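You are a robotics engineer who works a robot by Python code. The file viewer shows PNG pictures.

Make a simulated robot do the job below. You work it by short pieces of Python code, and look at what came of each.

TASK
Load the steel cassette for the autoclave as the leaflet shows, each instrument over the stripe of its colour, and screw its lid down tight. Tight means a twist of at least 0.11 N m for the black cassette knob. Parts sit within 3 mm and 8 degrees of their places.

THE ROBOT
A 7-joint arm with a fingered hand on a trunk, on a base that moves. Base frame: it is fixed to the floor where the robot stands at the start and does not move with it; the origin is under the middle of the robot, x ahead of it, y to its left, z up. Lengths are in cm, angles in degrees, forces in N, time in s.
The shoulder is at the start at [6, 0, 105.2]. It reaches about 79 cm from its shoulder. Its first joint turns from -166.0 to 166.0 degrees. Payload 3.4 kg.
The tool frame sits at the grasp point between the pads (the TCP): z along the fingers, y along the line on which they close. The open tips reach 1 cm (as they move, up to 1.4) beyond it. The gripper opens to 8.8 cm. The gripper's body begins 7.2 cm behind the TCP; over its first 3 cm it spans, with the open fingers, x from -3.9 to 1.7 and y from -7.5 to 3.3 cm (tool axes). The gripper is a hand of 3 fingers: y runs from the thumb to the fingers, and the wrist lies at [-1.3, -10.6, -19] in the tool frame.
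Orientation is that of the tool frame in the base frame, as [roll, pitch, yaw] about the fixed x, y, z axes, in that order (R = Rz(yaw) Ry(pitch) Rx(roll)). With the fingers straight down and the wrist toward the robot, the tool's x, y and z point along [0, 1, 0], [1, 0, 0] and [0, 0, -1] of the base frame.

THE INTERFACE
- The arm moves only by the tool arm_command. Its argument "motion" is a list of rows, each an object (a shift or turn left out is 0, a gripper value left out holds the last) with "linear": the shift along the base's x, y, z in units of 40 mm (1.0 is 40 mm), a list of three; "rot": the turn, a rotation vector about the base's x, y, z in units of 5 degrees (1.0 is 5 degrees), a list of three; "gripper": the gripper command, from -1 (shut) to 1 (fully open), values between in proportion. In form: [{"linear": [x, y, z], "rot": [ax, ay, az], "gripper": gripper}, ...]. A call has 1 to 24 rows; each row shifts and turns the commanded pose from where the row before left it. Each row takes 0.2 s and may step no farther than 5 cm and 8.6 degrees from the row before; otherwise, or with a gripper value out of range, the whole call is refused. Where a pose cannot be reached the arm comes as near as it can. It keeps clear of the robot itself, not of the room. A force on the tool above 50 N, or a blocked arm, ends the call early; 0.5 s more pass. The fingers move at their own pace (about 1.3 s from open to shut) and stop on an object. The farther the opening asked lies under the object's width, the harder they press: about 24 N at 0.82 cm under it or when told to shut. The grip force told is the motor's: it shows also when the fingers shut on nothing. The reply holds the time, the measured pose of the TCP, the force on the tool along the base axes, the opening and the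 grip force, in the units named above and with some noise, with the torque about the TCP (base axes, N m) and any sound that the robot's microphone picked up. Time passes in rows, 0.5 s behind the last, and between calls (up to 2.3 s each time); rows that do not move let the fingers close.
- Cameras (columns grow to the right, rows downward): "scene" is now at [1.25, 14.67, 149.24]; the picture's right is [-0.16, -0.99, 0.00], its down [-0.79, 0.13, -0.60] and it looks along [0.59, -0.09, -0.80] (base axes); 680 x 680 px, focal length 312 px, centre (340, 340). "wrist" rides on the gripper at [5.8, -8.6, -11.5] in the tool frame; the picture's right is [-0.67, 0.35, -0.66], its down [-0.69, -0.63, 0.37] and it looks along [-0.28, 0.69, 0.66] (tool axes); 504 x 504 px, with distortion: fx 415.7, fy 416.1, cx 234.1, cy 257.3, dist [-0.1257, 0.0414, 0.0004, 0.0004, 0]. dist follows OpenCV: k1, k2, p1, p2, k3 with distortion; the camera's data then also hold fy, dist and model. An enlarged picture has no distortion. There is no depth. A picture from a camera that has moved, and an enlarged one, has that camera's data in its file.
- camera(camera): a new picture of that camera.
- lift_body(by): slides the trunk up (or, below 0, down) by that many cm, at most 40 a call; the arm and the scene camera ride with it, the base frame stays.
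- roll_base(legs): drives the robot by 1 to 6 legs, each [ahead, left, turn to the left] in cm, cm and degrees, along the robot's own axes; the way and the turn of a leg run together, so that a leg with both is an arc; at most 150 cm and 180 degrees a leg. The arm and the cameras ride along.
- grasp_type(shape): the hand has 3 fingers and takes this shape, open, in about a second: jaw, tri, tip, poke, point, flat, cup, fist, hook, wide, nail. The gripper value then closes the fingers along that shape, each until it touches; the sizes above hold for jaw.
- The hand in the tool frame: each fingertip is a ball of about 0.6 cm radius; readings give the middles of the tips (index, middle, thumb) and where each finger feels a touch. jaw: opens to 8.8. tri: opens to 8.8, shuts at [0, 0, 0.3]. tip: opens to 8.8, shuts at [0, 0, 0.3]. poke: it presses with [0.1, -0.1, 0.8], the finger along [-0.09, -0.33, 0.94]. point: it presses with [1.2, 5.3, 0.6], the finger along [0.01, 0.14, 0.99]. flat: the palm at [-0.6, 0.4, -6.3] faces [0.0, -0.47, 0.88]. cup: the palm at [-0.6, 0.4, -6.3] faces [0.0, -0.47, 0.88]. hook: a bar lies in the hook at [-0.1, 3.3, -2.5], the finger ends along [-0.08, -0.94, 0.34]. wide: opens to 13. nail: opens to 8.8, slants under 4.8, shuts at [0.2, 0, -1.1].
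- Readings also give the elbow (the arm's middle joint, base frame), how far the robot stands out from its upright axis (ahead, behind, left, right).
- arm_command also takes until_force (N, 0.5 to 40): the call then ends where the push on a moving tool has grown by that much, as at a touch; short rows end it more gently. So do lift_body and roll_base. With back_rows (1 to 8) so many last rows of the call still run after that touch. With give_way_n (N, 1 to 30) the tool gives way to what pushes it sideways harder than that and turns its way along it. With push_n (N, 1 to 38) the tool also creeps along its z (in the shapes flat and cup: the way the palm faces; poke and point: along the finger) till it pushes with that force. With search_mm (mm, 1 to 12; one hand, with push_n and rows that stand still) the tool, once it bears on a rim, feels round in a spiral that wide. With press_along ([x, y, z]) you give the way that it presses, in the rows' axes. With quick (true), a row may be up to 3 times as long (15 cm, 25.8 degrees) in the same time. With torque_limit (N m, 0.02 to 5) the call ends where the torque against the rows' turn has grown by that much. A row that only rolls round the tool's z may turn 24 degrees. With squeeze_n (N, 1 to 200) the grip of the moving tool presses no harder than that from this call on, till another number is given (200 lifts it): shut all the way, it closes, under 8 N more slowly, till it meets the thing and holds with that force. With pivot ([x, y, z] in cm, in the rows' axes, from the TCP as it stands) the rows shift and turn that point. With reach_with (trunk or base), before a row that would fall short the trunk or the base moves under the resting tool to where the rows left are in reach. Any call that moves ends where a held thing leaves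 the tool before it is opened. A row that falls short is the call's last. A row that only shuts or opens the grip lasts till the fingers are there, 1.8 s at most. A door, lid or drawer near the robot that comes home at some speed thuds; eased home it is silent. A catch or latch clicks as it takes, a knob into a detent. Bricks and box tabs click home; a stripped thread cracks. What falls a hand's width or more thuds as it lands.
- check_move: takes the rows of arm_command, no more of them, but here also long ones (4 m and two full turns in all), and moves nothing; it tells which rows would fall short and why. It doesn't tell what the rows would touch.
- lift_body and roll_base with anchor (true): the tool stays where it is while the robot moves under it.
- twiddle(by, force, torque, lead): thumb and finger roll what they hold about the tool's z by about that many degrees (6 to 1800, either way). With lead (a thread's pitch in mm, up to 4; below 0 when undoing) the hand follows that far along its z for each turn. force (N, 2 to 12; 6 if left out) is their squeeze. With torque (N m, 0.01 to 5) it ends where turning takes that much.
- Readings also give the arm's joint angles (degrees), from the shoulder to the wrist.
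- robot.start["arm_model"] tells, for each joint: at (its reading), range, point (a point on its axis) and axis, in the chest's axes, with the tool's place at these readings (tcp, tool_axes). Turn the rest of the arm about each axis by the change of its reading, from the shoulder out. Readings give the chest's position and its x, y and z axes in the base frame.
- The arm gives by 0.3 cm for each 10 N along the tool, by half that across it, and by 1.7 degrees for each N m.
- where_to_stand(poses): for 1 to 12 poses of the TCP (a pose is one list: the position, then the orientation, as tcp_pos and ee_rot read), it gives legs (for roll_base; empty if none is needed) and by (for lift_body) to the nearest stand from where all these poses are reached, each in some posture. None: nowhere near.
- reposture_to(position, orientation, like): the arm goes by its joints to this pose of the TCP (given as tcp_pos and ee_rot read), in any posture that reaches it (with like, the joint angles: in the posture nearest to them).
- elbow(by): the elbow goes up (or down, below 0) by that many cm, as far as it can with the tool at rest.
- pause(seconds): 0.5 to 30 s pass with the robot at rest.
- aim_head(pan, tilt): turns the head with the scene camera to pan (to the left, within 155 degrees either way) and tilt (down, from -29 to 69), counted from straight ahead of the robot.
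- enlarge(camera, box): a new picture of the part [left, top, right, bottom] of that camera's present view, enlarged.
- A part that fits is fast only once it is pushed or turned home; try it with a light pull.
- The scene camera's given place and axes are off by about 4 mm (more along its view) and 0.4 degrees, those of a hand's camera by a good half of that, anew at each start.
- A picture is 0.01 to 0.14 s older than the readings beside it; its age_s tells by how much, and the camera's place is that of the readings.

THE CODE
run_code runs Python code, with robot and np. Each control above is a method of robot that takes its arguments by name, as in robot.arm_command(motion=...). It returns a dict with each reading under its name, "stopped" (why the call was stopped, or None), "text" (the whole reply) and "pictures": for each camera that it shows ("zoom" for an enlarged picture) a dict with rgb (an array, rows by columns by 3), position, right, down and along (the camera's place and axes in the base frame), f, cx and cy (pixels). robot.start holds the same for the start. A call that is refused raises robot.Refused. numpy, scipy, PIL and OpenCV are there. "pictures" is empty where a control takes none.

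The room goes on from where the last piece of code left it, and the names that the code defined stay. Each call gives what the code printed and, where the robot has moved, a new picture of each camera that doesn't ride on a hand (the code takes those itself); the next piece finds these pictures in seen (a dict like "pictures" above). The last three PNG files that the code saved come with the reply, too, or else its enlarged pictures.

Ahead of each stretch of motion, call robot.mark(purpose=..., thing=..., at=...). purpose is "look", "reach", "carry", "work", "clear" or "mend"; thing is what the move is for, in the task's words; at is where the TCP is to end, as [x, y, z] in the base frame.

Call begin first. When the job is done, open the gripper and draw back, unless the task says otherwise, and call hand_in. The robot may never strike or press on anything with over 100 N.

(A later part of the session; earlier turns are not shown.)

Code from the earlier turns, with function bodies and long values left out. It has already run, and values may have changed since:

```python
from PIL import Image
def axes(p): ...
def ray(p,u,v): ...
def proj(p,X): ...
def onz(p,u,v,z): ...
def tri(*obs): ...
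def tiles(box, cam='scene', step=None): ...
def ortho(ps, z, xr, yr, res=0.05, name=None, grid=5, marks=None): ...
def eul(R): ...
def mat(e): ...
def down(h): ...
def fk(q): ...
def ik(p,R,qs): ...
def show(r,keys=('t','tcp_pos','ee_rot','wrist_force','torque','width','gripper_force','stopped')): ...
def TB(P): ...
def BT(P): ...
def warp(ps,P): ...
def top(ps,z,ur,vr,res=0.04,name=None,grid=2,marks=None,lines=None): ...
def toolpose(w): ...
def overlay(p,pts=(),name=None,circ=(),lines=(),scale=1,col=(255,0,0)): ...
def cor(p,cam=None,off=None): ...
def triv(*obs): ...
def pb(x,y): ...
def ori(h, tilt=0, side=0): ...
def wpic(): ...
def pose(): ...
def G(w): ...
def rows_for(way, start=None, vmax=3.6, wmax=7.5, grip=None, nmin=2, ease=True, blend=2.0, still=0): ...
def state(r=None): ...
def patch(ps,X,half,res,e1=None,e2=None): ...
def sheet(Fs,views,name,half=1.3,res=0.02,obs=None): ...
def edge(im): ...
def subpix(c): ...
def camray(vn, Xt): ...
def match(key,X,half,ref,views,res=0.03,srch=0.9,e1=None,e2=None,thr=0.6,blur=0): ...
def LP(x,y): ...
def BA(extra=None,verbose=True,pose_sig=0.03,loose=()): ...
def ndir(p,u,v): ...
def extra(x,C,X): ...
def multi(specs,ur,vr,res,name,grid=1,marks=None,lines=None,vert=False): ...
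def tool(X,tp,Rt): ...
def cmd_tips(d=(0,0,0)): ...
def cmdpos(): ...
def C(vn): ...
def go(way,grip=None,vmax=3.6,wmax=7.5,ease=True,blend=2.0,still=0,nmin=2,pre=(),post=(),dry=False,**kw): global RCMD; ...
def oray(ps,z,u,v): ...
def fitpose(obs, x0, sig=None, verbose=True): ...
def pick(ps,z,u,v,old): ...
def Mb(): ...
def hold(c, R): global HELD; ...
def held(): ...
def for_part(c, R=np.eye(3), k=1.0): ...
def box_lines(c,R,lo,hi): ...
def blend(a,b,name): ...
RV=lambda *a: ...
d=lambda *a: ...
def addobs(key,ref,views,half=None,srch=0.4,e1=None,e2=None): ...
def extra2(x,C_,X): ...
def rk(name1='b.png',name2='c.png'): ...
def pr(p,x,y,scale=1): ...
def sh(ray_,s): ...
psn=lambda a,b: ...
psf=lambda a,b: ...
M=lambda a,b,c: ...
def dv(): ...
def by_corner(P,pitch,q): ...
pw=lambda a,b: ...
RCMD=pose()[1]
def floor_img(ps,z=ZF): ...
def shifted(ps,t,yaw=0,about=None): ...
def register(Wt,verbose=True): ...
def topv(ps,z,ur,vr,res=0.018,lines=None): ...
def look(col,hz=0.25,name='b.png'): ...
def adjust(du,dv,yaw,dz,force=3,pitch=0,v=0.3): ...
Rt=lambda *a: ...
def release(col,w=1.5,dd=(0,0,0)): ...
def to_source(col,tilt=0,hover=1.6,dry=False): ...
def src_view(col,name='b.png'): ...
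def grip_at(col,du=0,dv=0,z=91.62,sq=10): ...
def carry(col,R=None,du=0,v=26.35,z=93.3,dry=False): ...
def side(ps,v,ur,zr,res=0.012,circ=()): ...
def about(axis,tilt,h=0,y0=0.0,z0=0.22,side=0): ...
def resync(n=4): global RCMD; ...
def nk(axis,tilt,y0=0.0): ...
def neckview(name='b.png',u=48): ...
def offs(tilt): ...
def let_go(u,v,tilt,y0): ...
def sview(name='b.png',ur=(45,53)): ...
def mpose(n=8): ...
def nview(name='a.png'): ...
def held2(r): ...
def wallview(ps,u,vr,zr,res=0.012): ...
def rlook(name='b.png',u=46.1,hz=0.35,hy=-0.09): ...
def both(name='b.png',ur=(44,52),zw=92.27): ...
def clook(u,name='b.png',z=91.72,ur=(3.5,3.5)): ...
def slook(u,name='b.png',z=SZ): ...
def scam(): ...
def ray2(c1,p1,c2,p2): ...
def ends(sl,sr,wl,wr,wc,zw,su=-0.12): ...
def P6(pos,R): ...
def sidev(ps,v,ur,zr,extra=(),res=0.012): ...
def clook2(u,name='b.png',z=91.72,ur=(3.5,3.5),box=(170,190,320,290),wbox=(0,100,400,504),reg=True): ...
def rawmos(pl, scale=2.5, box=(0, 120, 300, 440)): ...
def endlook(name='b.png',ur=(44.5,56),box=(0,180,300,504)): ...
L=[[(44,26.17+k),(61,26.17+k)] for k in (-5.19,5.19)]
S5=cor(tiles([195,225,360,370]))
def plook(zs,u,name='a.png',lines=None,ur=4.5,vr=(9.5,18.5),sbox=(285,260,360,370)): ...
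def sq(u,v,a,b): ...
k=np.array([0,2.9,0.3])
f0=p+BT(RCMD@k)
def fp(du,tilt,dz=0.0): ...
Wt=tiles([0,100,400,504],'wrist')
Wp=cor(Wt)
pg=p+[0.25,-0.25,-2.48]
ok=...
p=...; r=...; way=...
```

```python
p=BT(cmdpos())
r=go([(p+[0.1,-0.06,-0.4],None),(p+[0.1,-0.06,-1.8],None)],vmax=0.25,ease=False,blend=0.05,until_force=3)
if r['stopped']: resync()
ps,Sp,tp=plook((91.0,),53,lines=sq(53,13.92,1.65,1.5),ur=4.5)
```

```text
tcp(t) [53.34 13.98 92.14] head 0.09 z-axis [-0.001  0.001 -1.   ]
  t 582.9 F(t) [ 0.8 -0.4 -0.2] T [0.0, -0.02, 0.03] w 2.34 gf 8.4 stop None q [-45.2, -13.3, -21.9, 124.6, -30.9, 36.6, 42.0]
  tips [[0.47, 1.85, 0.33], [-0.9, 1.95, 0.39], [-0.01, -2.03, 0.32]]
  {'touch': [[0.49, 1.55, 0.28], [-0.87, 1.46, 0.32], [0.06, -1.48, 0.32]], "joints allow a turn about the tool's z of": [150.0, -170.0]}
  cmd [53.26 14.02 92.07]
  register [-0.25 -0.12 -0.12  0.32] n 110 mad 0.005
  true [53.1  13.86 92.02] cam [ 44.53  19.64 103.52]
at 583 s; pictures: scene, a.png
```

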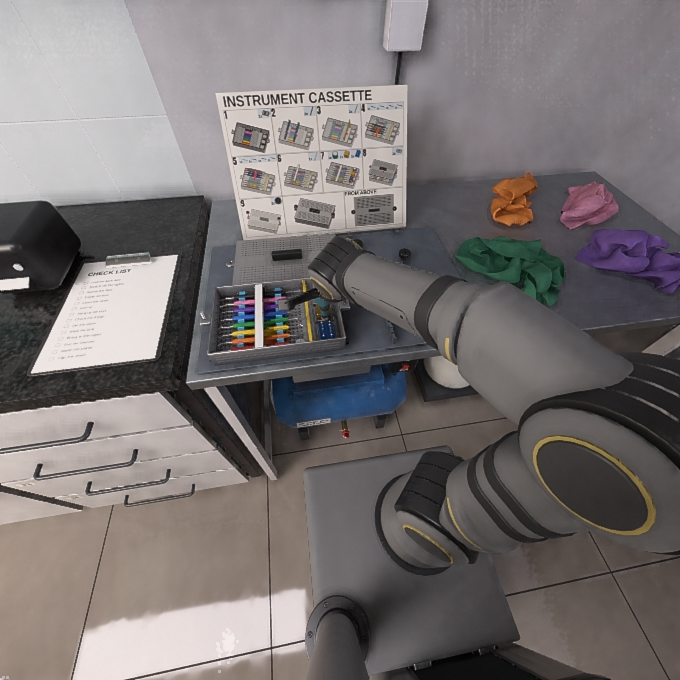

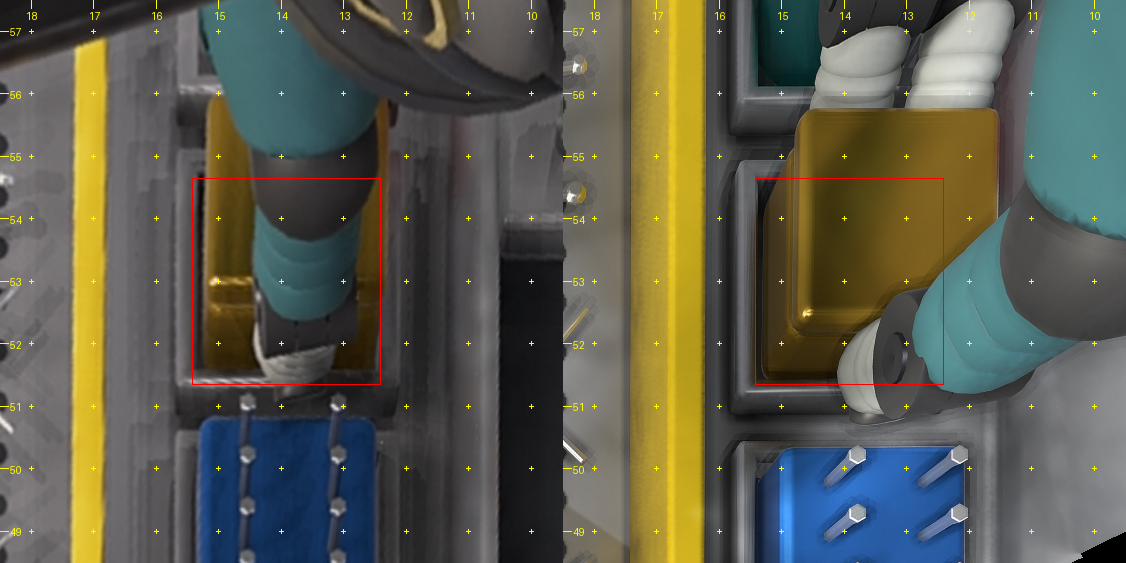

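```python
robot.mark(purpose='clear',thing='amber cube',at=[float(x) for x in TB([56,14.5,99])])
r=robot.arm_command(motion=[{'gripper':G(3.0)},{'linear':d(0,0,0.1),'gripper':G(3.4)},{'linear':d(0,0,0.7)},{'linear':d(0,0,1.5)},{'linear':d(0.8,0.1,2.3)},{'linear':d(2.2,0.4,2.0)}]); state(r)
ps,Sp,tp=plook((91.0,),53,lines=sq(53,13.92,1.65,1.5)+sq(47.8,13.92,2.32,1.5)+sq(57.6,13.92,1.5,1.5),ur=8.5)
Sl=cor(tiles([195,225,360,370])); Image.fromarray(topv(Sl,91.72,(43,63),(7,38),0.025,L)).save('b.png')
Image.fromarray(np.hstack([topv(S5,90.25,(60,82),(3,37),0.028)])).save('c.png')
```

```text
tcp(t) [56.21 14.72 98.47] head 0.07 z-axis [-0.003  0.    -1.   ]
  t 585.1 F(t) [ 0.5 -0.4  0.4] T [-0.03, 0.01, 0.0] w 3.31 gf 0.1 stop None q [-46.7, -9.1, -24.1, 108.7, -22.6, 46.8, 32.2]
  tips [[0.5, 2.37, 0.35], [-0.88, 2.31, 0.39], [-0.02, -2.37, 0.32]]
  {"joints allow a turn about the tool's z of": [110.0, -130.0]}
  register: too few matches 0
  true [56.21 14.72 98.47] cam [ 47.65  20.55 109.99]
at 585 s; pictures: scene, a.png, b.png, c.png
```

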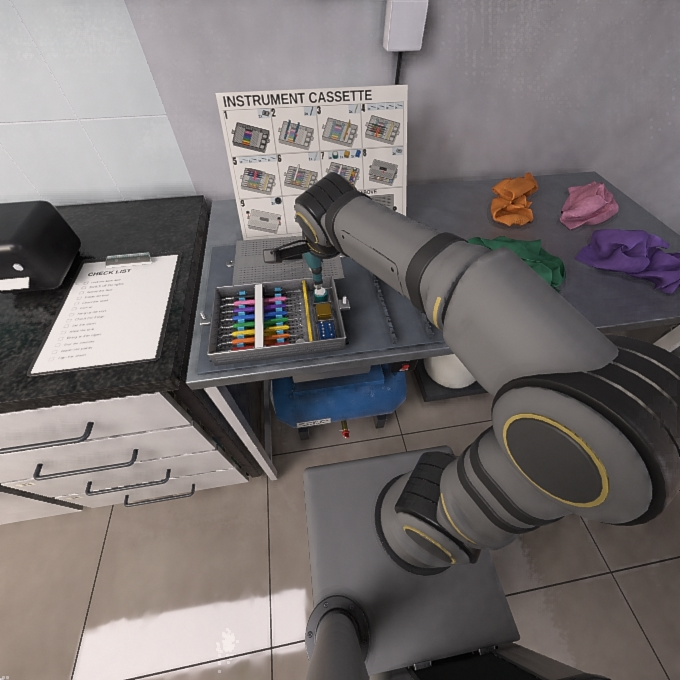

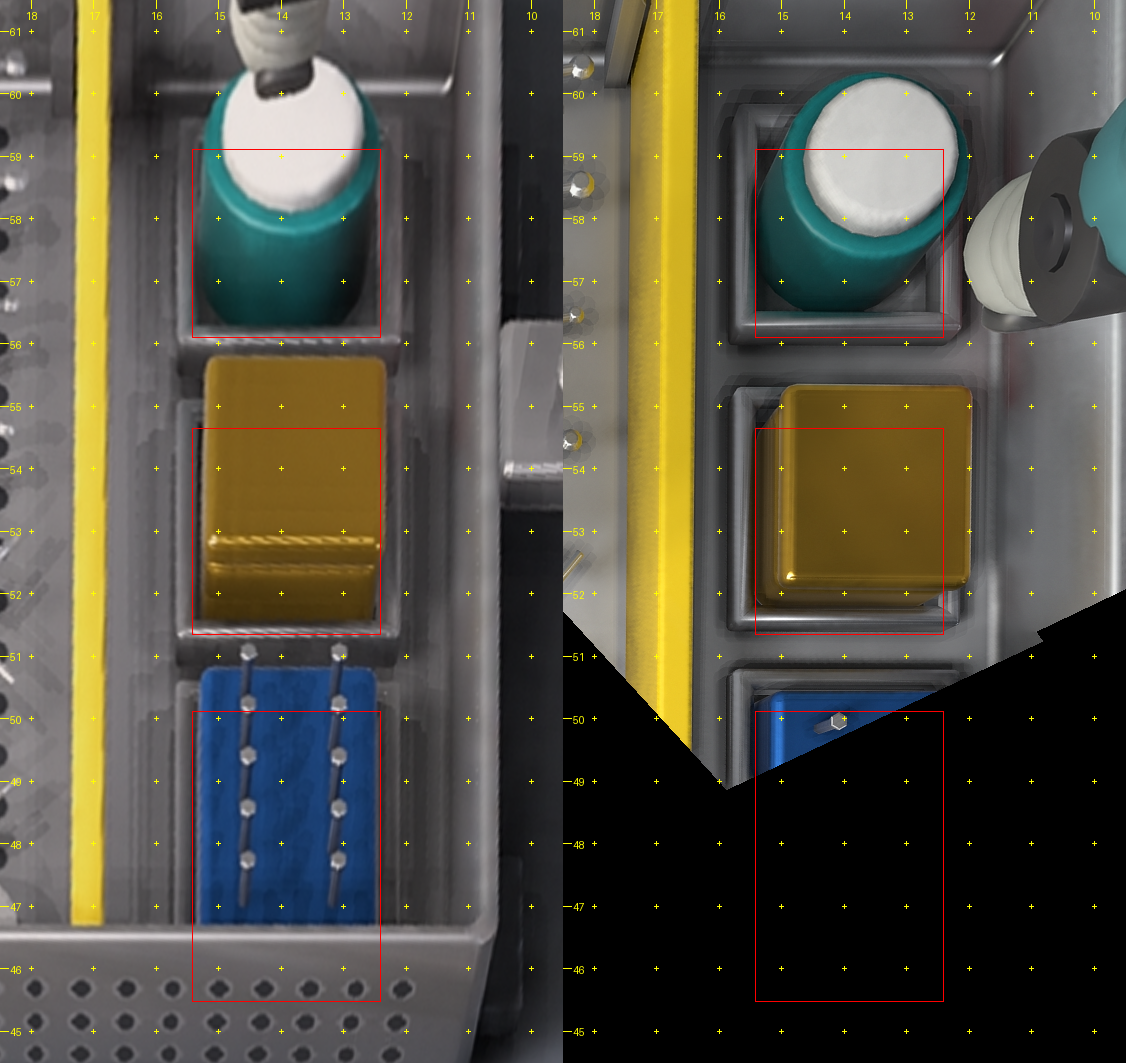

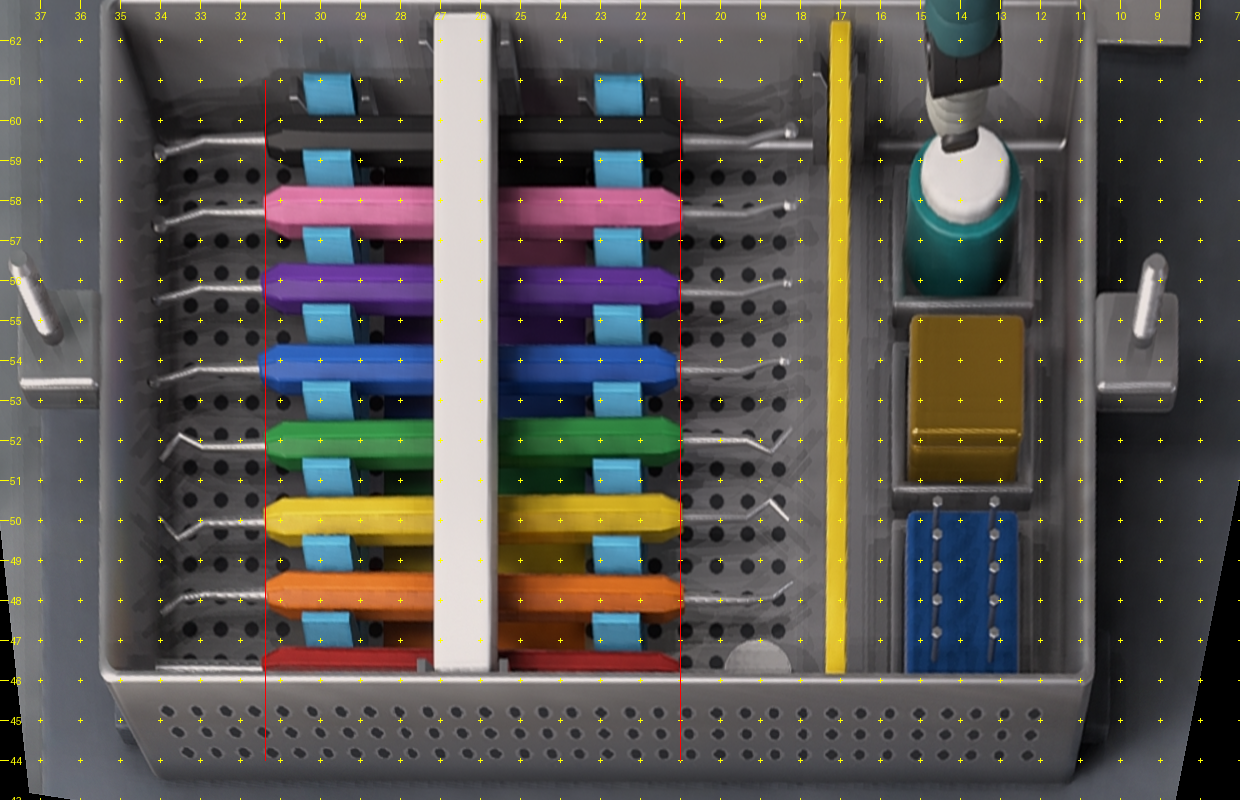

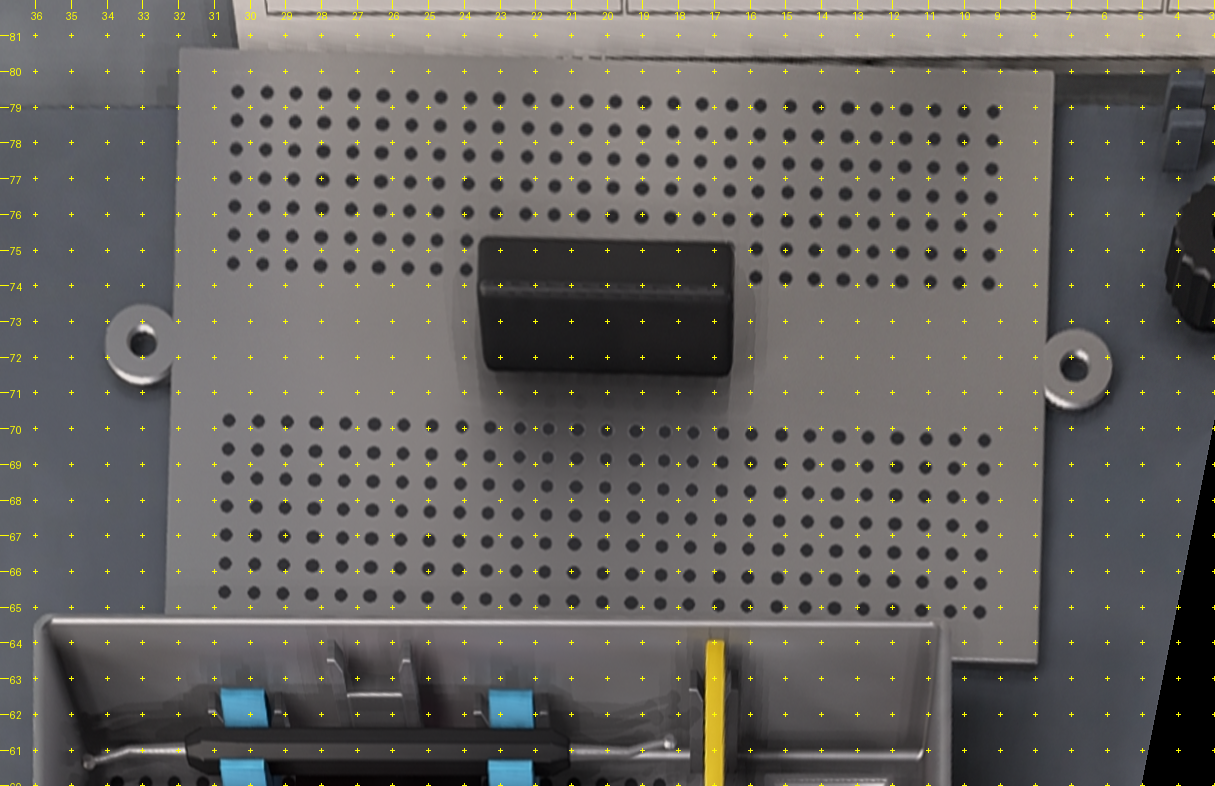

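```python
robot.mark(purpose='reach',thing='lid',at=[float(x) for x in TB([71.9,20.1,91.5])])
resync()
way=[((70,19.7,97.5),ori(-1.4,0)),((71.95,20.15,95.8),None),((71.95,20.15,94.0),None)]
r=go(way,still=2,grip=lambda s:2.7); print(BT(r['elbow']))
Wt=tiles([0,100,400,504],'wrist'); Wp=cor(Wt); print('cam',BT(Wp[0]['position']).round(2))
Image.fromarray(np.vstack([topv(Wp,91.9,(68,77),(12,28),0.016),topv(Wp,90.25,(68,77),(12,28),0.016)])).save('a.png')
```

```text
tcp(t) [72.19 19.96 93.66] head -1.31 z-axis [ 0.006  0.003 -1.   ]
  t 587.6 F(t) [-0.4  0.2 -0.8] T [-0.01, 0.0, 0.0] w 2.86 gf 0.0 stop None q [-36.4, 32.8, -25.9, 68.2, 2.6, 45.9, 18.6]
  tips [[0.48, 1.86, 0.26], [-0.88, 1.9, 0.21], [-0.05, -2.01, 0.2]]
  {'mean force': [-0.44, -0.13, 0.0], "joints allow a turn about the tool's z of": [50.0, -70.0]}
  cmd [71.99 20.13 93.99]
[ 30.855  11.615 113.6  ]
cam [ 63.66  25.97 105.13]
at 588 s; pictures: scene, a.png
```

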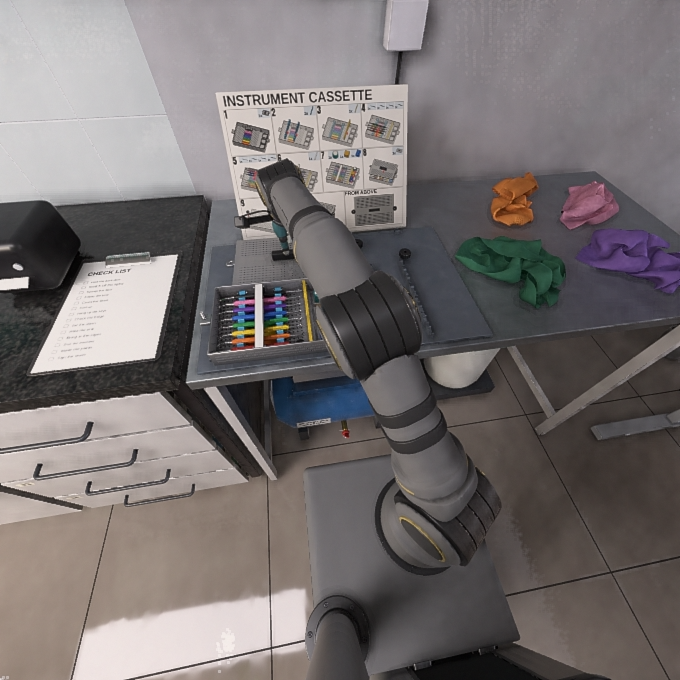

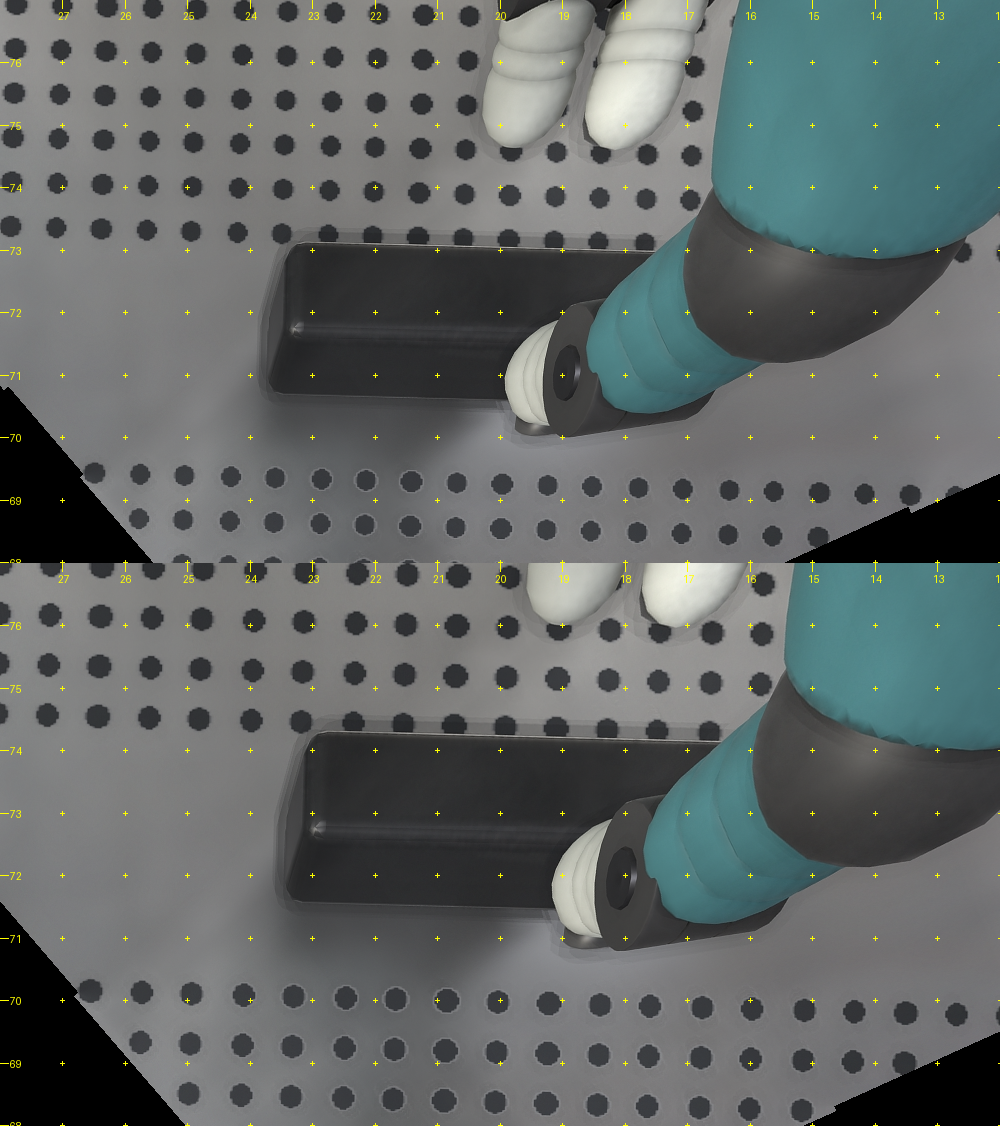

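```python
p=BT(cmdpos()); pg=p+[0.0,0.17,-2.2]
r=go([(p+[0,0.17,-0.7],None),(pg,None)],vmax=0.7,blend=0.2,still=1,until_force=3)
ok=False
if not r['stopped']:
    r=robot.arm_command(motion=[{'gripper':-1},{},{}],squeeze_n=24); state(r)
    ok=held2(r) and r['gripper_force']>15
print(ok)
if ok:
    robot.mark(purpose='carry',thing='lid',at=[float(x) for x in TB([52.7,23.0,95.1])])
    p=BT(cmdpos())
    way=[(p+[-0.15,0,0.8],None),(p+[-0.6,0,4],None),(p+[-1.5,0.3,7.4],None),((54.5,22.9,99.0),ori(0,0)),((52.8,23.15,98.6),None),((52.8,23.15,97.8),None)]
    r=go(way,vmax=2.6,blend=1.2,still=3)
    Sl=cor(tiles([180,240,370,370])); Image.fromarray(topv(Sl,96.4,(42,63),(6,40),0.026)).save('a.png')
```

```text
tcp(t) [71.95 20.2  91.74] head -1.32 z-axis [ 0.009  0.    -1.   ]
  t 589.0 F(t) [-0.3 -0.  -0.4] T [0.0, 0.0, -0.03] w 2.86 gf 0.0 stop None q [-37.4, 32.8, -25.9, 71.9, 2.1, 42.3, 19.7]
  tips [[0.48, 1.86, 0.26], [-0.88, 1.9, 0.21], [-0.05, -2.01, 0.2]]
  {"joints allow a turn about the tool's z of": [50.0, -80.0]}
  cmd [71.98 20.3  91.79]
tcp(t) [71.9  20.15 91.67] head -1.40 z-axis [ 0.008  0.001 -1.   ]
  t 591.2 F(t) [-0.5  0.2  0. ] T [0.04, 0.01, 0.03] w 1.53 gf 23.6 stop None q [-37.4, 32.8, -25.9, 72.1, 2.1, 42.1, 19.7]
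  tips [[0.43, 1.52, 0.34], [-0.88, 1.62, 0.13], [-0.02, -0.65, 0.12]]
  {'mean force': [-0.17, 0.08, 0.08], 'touch': [[0.38, 1.15, 0.24], [-0.87, 1.2, 0.19], [-0.03, -0.4, 0.13]], "joints allow a turn about the tool's z of": [50.0, -80.0]}
True
tcp(t) [52.8 23.2 97.7] head 0.04 z-axis [ 0.005  0.002 -1.   ]
  t 594.7 F(t) [ 0.9 -0.3 -3.1] T [-0.01, 0.06, 0.01] w 1.42 gf 24.5 stop None q [-59.8, -6.7, -21.4, 108.3, -31.6, 51.0, 52.0]
  tips [[0.43, 1.52, 0.34], [-0.88, 1.62, 0.13], [-0.05, -0.71, 0.19]]
  {'mean force': [-0.49, 0.34, -3.76], 'touch': [[0.43, 1.23, 0.35], [-0.92, 1.17, 0.16], [0.0, -0.37, 0.29]], "joints allow a turn about the tool's z of": [100.0, -140.0]}
  cmd [52.8  23.13 97.78]
at 595 s; pictures: scene, a.png
```

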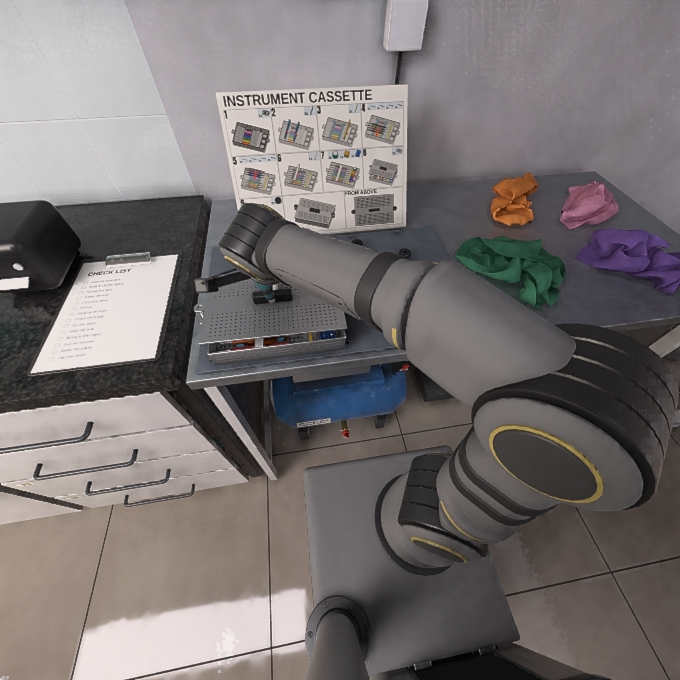

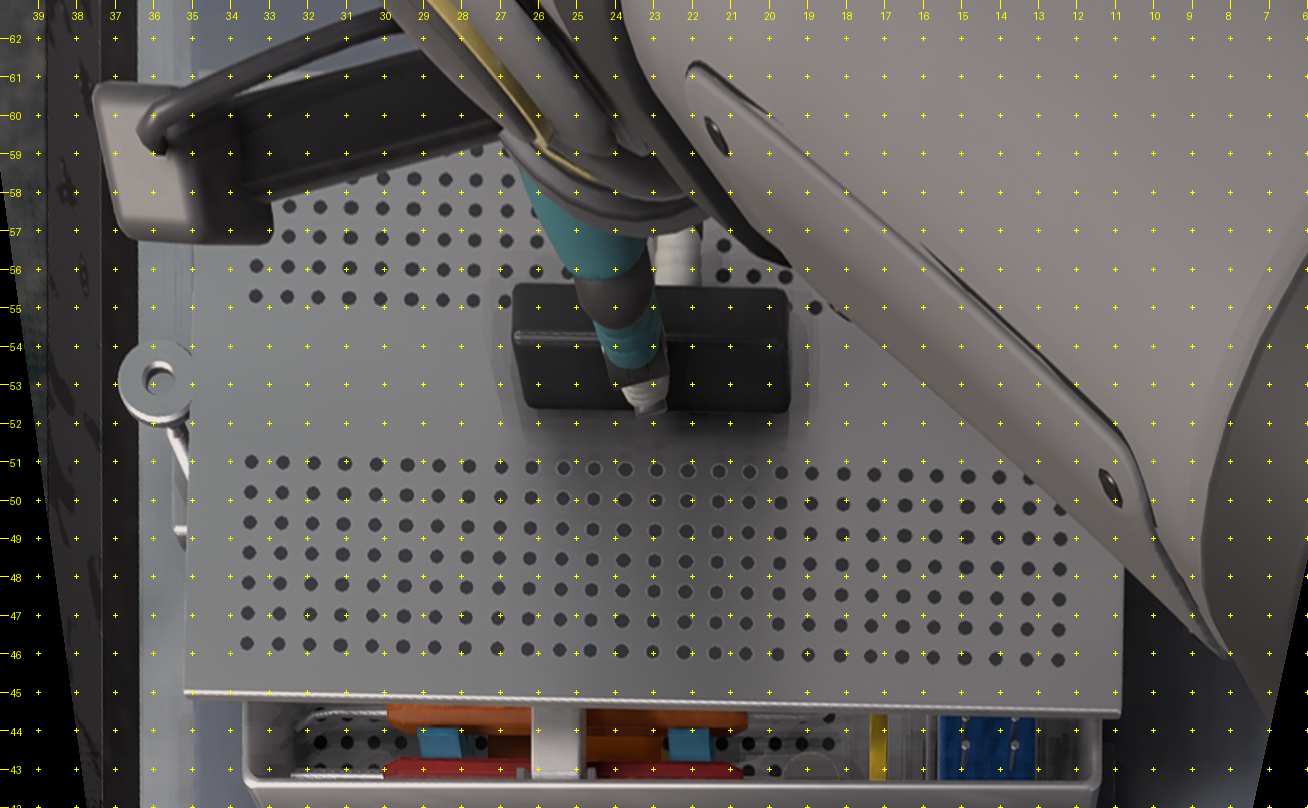

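```python
p=BT(cmdpos()); R=Rt(0,0,1.23)@RCMD
r=go([(p+[-0.2,0.02,-0.1],R),(p+[-0.2,0.02,-0.4],None)],vmax=0.2,wmax=0.7,ease=False,blend=0.03,until_force=2.5,still=1)
if r['stopped']: resync()
Sl=cor(tiles([180,240,370,370])); Image.fromarray(topv(Sl,95.8,(42,58),(6,40),0.026)).save('a.png')
Image.fromarray(np.hstack([topv(Sl,95.8,(50,56),(33,39),0.01),topv(S5,95.45,(50,56),(33,39),0.01)])).save('b.png')
```

```text
tcp(t) [52.65 23.23 97.43] head 1.15 z-axis [ 0.008  0.003 -1.   ]
  t 595.8 F(t) [ 0.1  1.  -3.6] T [0.03, 0.03, 0.0] w 1.42 gf 24.1 stop None q [-59.8, -7.2, -21.3, 109.2, -31.6, 50.1, 51.3]
  tips [[0.43, 1.52, 0.34], [-0.88, 1.62, 0.13], [-0.05, -0.71, 0.19]]
  {'touch': [[0.39, 1.19, 0.33], [-0.96, 1.15, 0.21], [0.0, -0.37, 0.18]], "joints allow a turn about the tool's z of": [100.0, -140.0]}
  cmd [52.61 23.15 97.38]
at 596 s; pictures: scene, a.png, b.png
```

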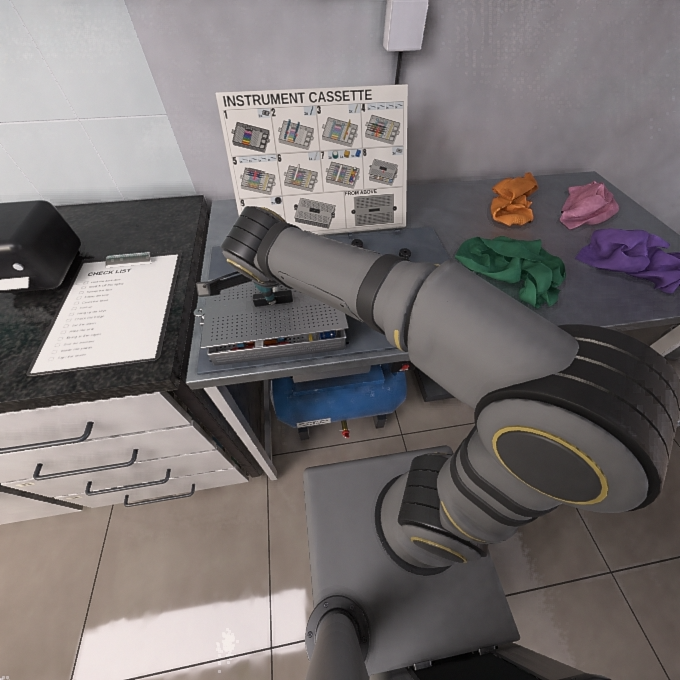

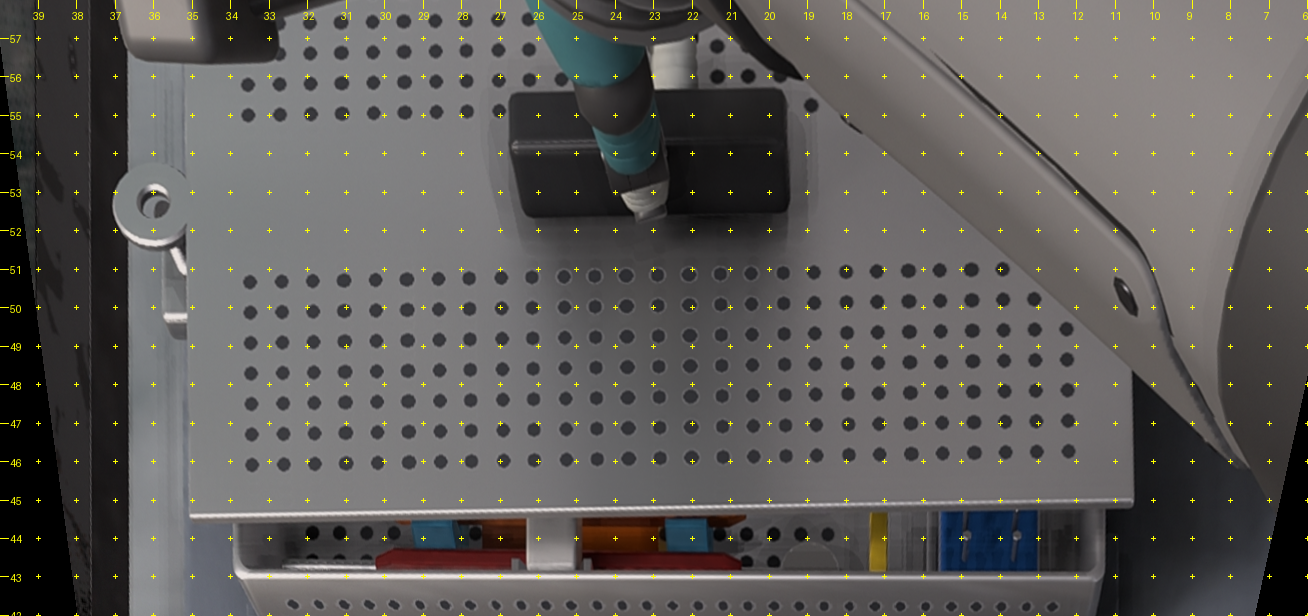

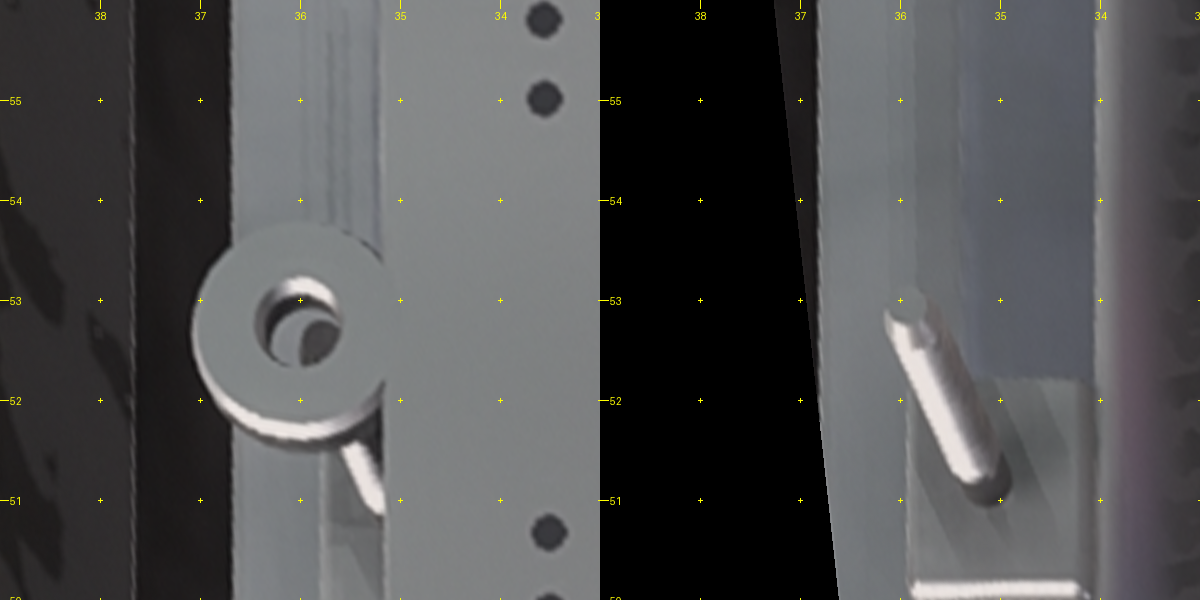

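```python
p=BT(cmdpos()); R=Rt(0,0,-0.65)@RCMD
r=go([(p+[0.08,0,-0.12],R)],vmax=0.06,wmax=0.3,ease=False,blend=0.01,until_force=2.5)
if r['stopped']: resync()
Sl=cor(tiles([180,240,370,370])); Image.fromarray(topv(Sl,95.8,(42,58),(6,40),0.026)).save('a.png')
Image.fromarray(np.hstack([topv(Sl,95.8,(50,56),(33,39),0.01)])).save('b.png')
```

```text
tcp(t) [52.63 23.1  97.33] head 0.63 z-axis [ 0.006  0.002 -1.   ]
  t 596.7 F(t) [-0.3 -0.4 -5. ] T [0.03, 0.01, 0.01] w 1.42 gf 24.6 stop None q [-59.7, -6.9, -21.3, 109.2, -31.8, 50.2, 51.8]
  tips [[0.43, 1.52, 0.34], [-0.88, 1.62, 0.13], [-0.05, -0.71, 0.19]]
  {'touch': [[0.38, 1.18, 0.28], [-0.96, 1.26, 0.17], [-0.02, -0.39, 0.22]], "joints allow a turn about the tool's z of": [100.0, -140.0]}
  cmd [52.71 23.15 97.26]
at 597 s; pictures: scene, a.png, b.png
```

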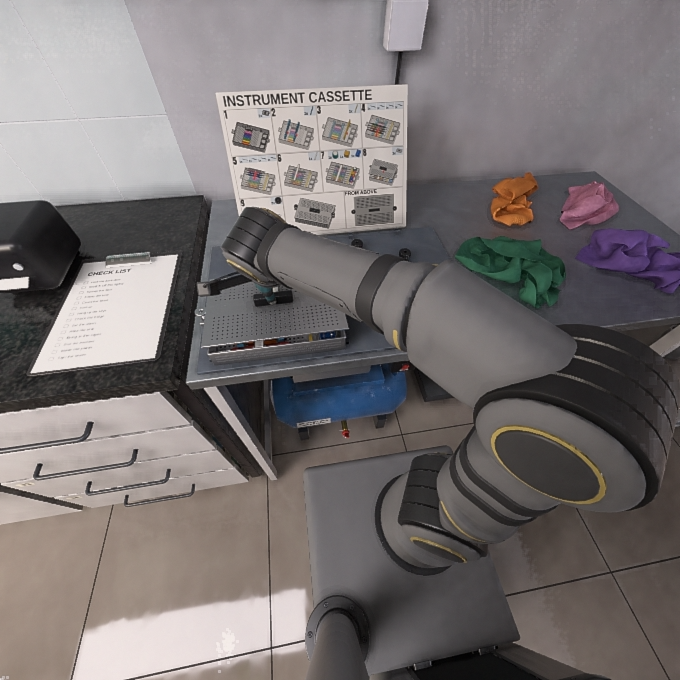

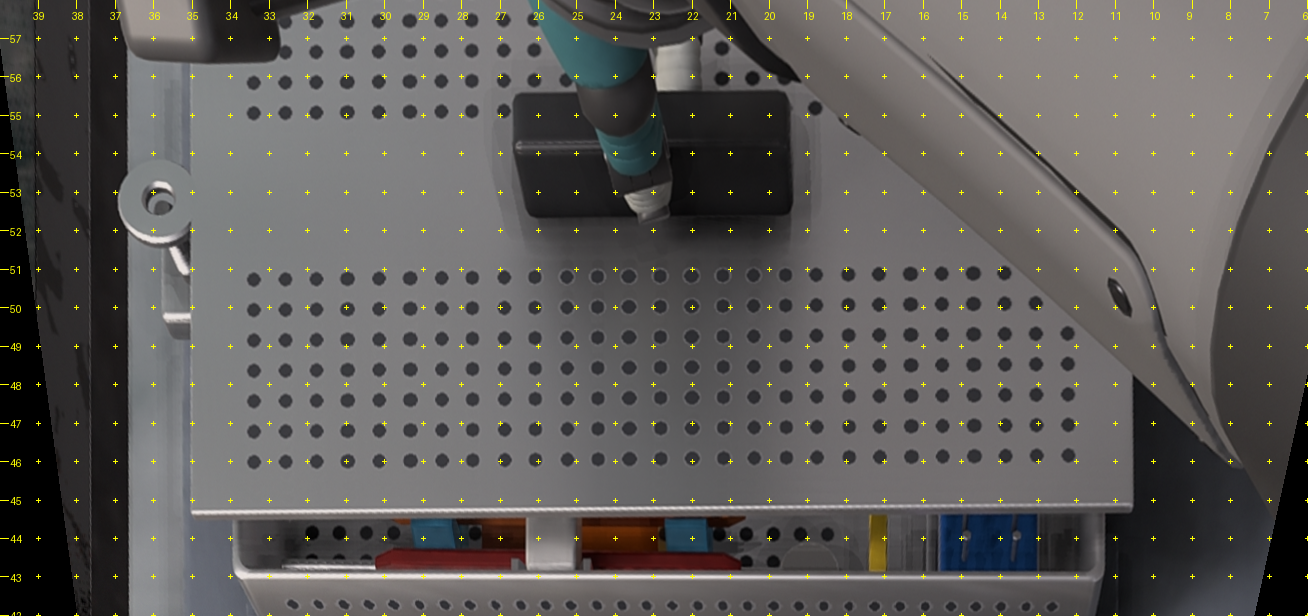

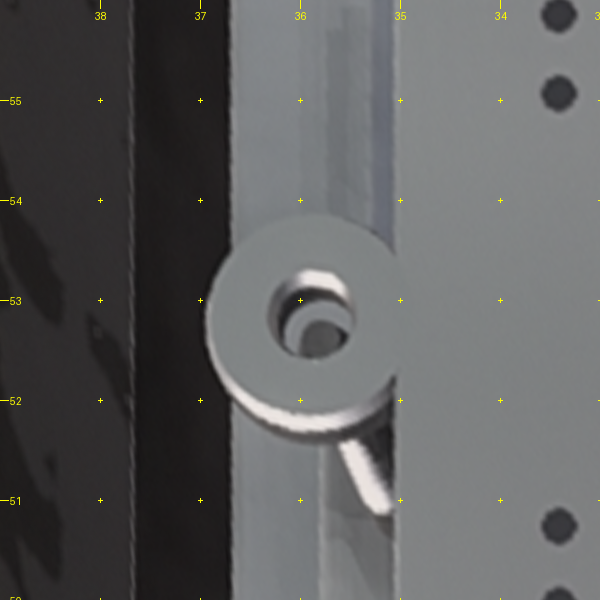

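```python
p=BT(cmdpos()); R=Rt(0,0,-0.2)@RCMD
r=go([(p+[-0.04,0.04,-0.05],R),(p+[-0.04,0.04,-2.25],None)],vmax=0.2,wmax=0.3,ease=False,blend=0.01,until_force=4.5)
if r['stopped']: resync()
Sl=cor(tiles([180,240,370,370])); Image.fromarray(topv(Sl,93.87,(42,58),(6,40),0.026)).save('a.png')
```

```text
tcp(t) [52.59 23.11 95.52] head 0.03 z-axis [ 0.009 -0.    -1.   ]
  t 599.8 F(t) [-1.   1.4 -0.8] T [-0.01, -0.03, -0.02] w 1.41 gf 23.9 stop stopped in row 12: the force on the tool changed by as much as was asked; the commanded pose now lies on the row's line, as far along as the tool got q [-59.0, -6.2, -20.8, 112.0, -33.3, 47.4, 54.7]
  tips [[0.73, 1.52, 0.26], [-1.03, 1.67, 0.36], [-0.05, -0.71, 0.19]]
  {'touch': [[0.67, 1.23, 0.27], [-1.01, 1.21, 0.27], [0.05, -0.37, 0.21]], "joints allow a turn about the tool's z of": [110.0, -150.0], 'stopped in row 12': "the force on the tool changed by as much as was asked; the commanded pose now lies on the row's line, as far along as the tool got"}
  cmd [52.64 23.22 95.41]
at 600 s; pictures: scene, a.png
```

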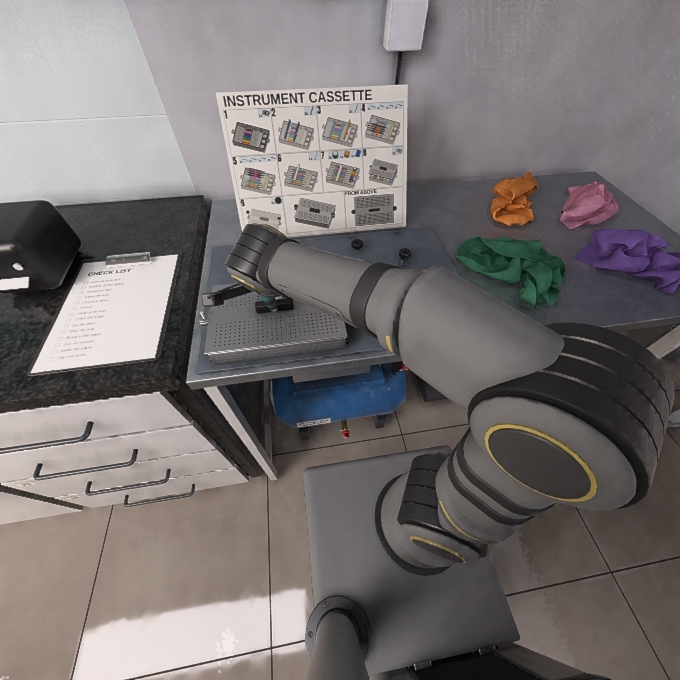

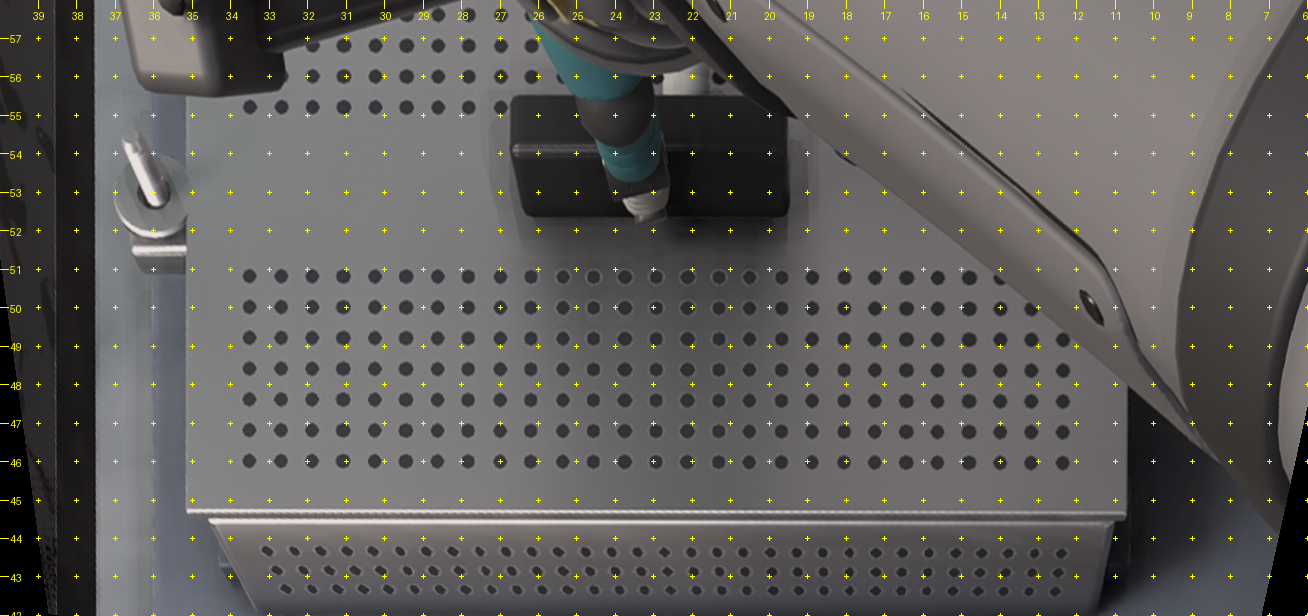

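```python
robot.mark(purpose='clear',thing='lid',at=[float(x) for x in TB([55,21,100])])
r=robot.arm_command(motion=[{'linear':d(0.1,0,-0.03),'gripper':G(1.7)},{'linear':d(0.2,0,0.05),'gripper':G(2.6)},{'linear':d(0.05,0,0.9)},{'linear':d(0.2,-0.2,1.8)},{'linear':d(1.6,-1.6,1.6)}]); state(r)
robot.mark(purpose='reach',thing='black knob',at=[float(x) for x in TB([73.75,3.15,91.3])])
r=robot.grasp_type(shape='tip'); state(r); resync()
way=[((71.5,5,98),ori(0,-3)),((73.75,3.15,95.8),None),((73.75,3.15,93.7),None)]
r=go(way,still=2,grip=lambda s:3.9); print(BT(r['elbow']))
Wt=tiles([0,100,400,504],'wrist'); Wp=cor(Wt); print('cam',BT(Wp[0]['position']).round(2))
Image.fromarray(np.hstack([topv(Wp,91.52,(69.5,78.5),(-1.5,7.5),0.016),topv(Wp,89.97,(69.5,78.5),(-1.5,7.5),0.016)])).save('a.png')
Sl=cor(tiles([180,240,370,370])); Image.fromarray(topv(Sl,93.87,(42,63),(6,40),0.026)).save('b.png')
```

```text
tcp(t) [54.63 21.37 99.68] head 0.16 z-axis [ 0.005  0.002 -1.   ]
  t 601.4 F(t) [-0.8  0.7  0.2] T [-0.03, 0.01, 0.02] w 2.72 gf 0.0 stop None q [-57.2, -5.9, -23.4, 103.5, -27.6, 52.3, 44.2]
  tips [[0.61, 1.91, 0.3], [-0.95, 1.9, 0.28], [-0.03, -1.86, 0.23]]
  {"joints allow a turn about the tool's z of": [90.0, -130.0]}
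tcp(t) [54.56 21.41 99.83] head 0.06 z-axis [ 0.007  0.002 -1.   ]
  t 602.3 F(t) [-0.6  0.2  0.3] T [0.02, -0.01, 0.01] w 7.65 gf 0.1 stop None q [-57.2, -5.9, -23.2, 103.6, -27.7, 52.3, 44.5]
  tips [[-0.03, 4.81, 0.21], [-0.78, -0.32, -3.7], [0.03, -4.9, 0.08]]
tcp(t) [73.42  2.88 93.52] head 0.30 z-axis [ 0.048 -0.002 -0.999]
  t 605.3 F(t) [ 0.3 -0.3 -0.4] T [-0.02, -0.01, 0.01] w 3.77 gf 0.0 stop None q [-19.2, 27.6, -28.8, 77.7, 23.3, 39.0, -15.7]
  tips [[0.0, 2.54, 0.41], [-0.75, -0.34, -4.05], [0.05, -2.69, 0.1]]
  {'mean force': [0.16, 0.23, -0.23], "joints allow a turn about the tool's z of": [80.0, -60.0]}
  cmd [73.69  3.11 93.53]
[ 30.955   6.194 115.22 ]
cam [ 64.26   8.7  104.58]
at 605 s; pictures: scene, a.png, b.png
```

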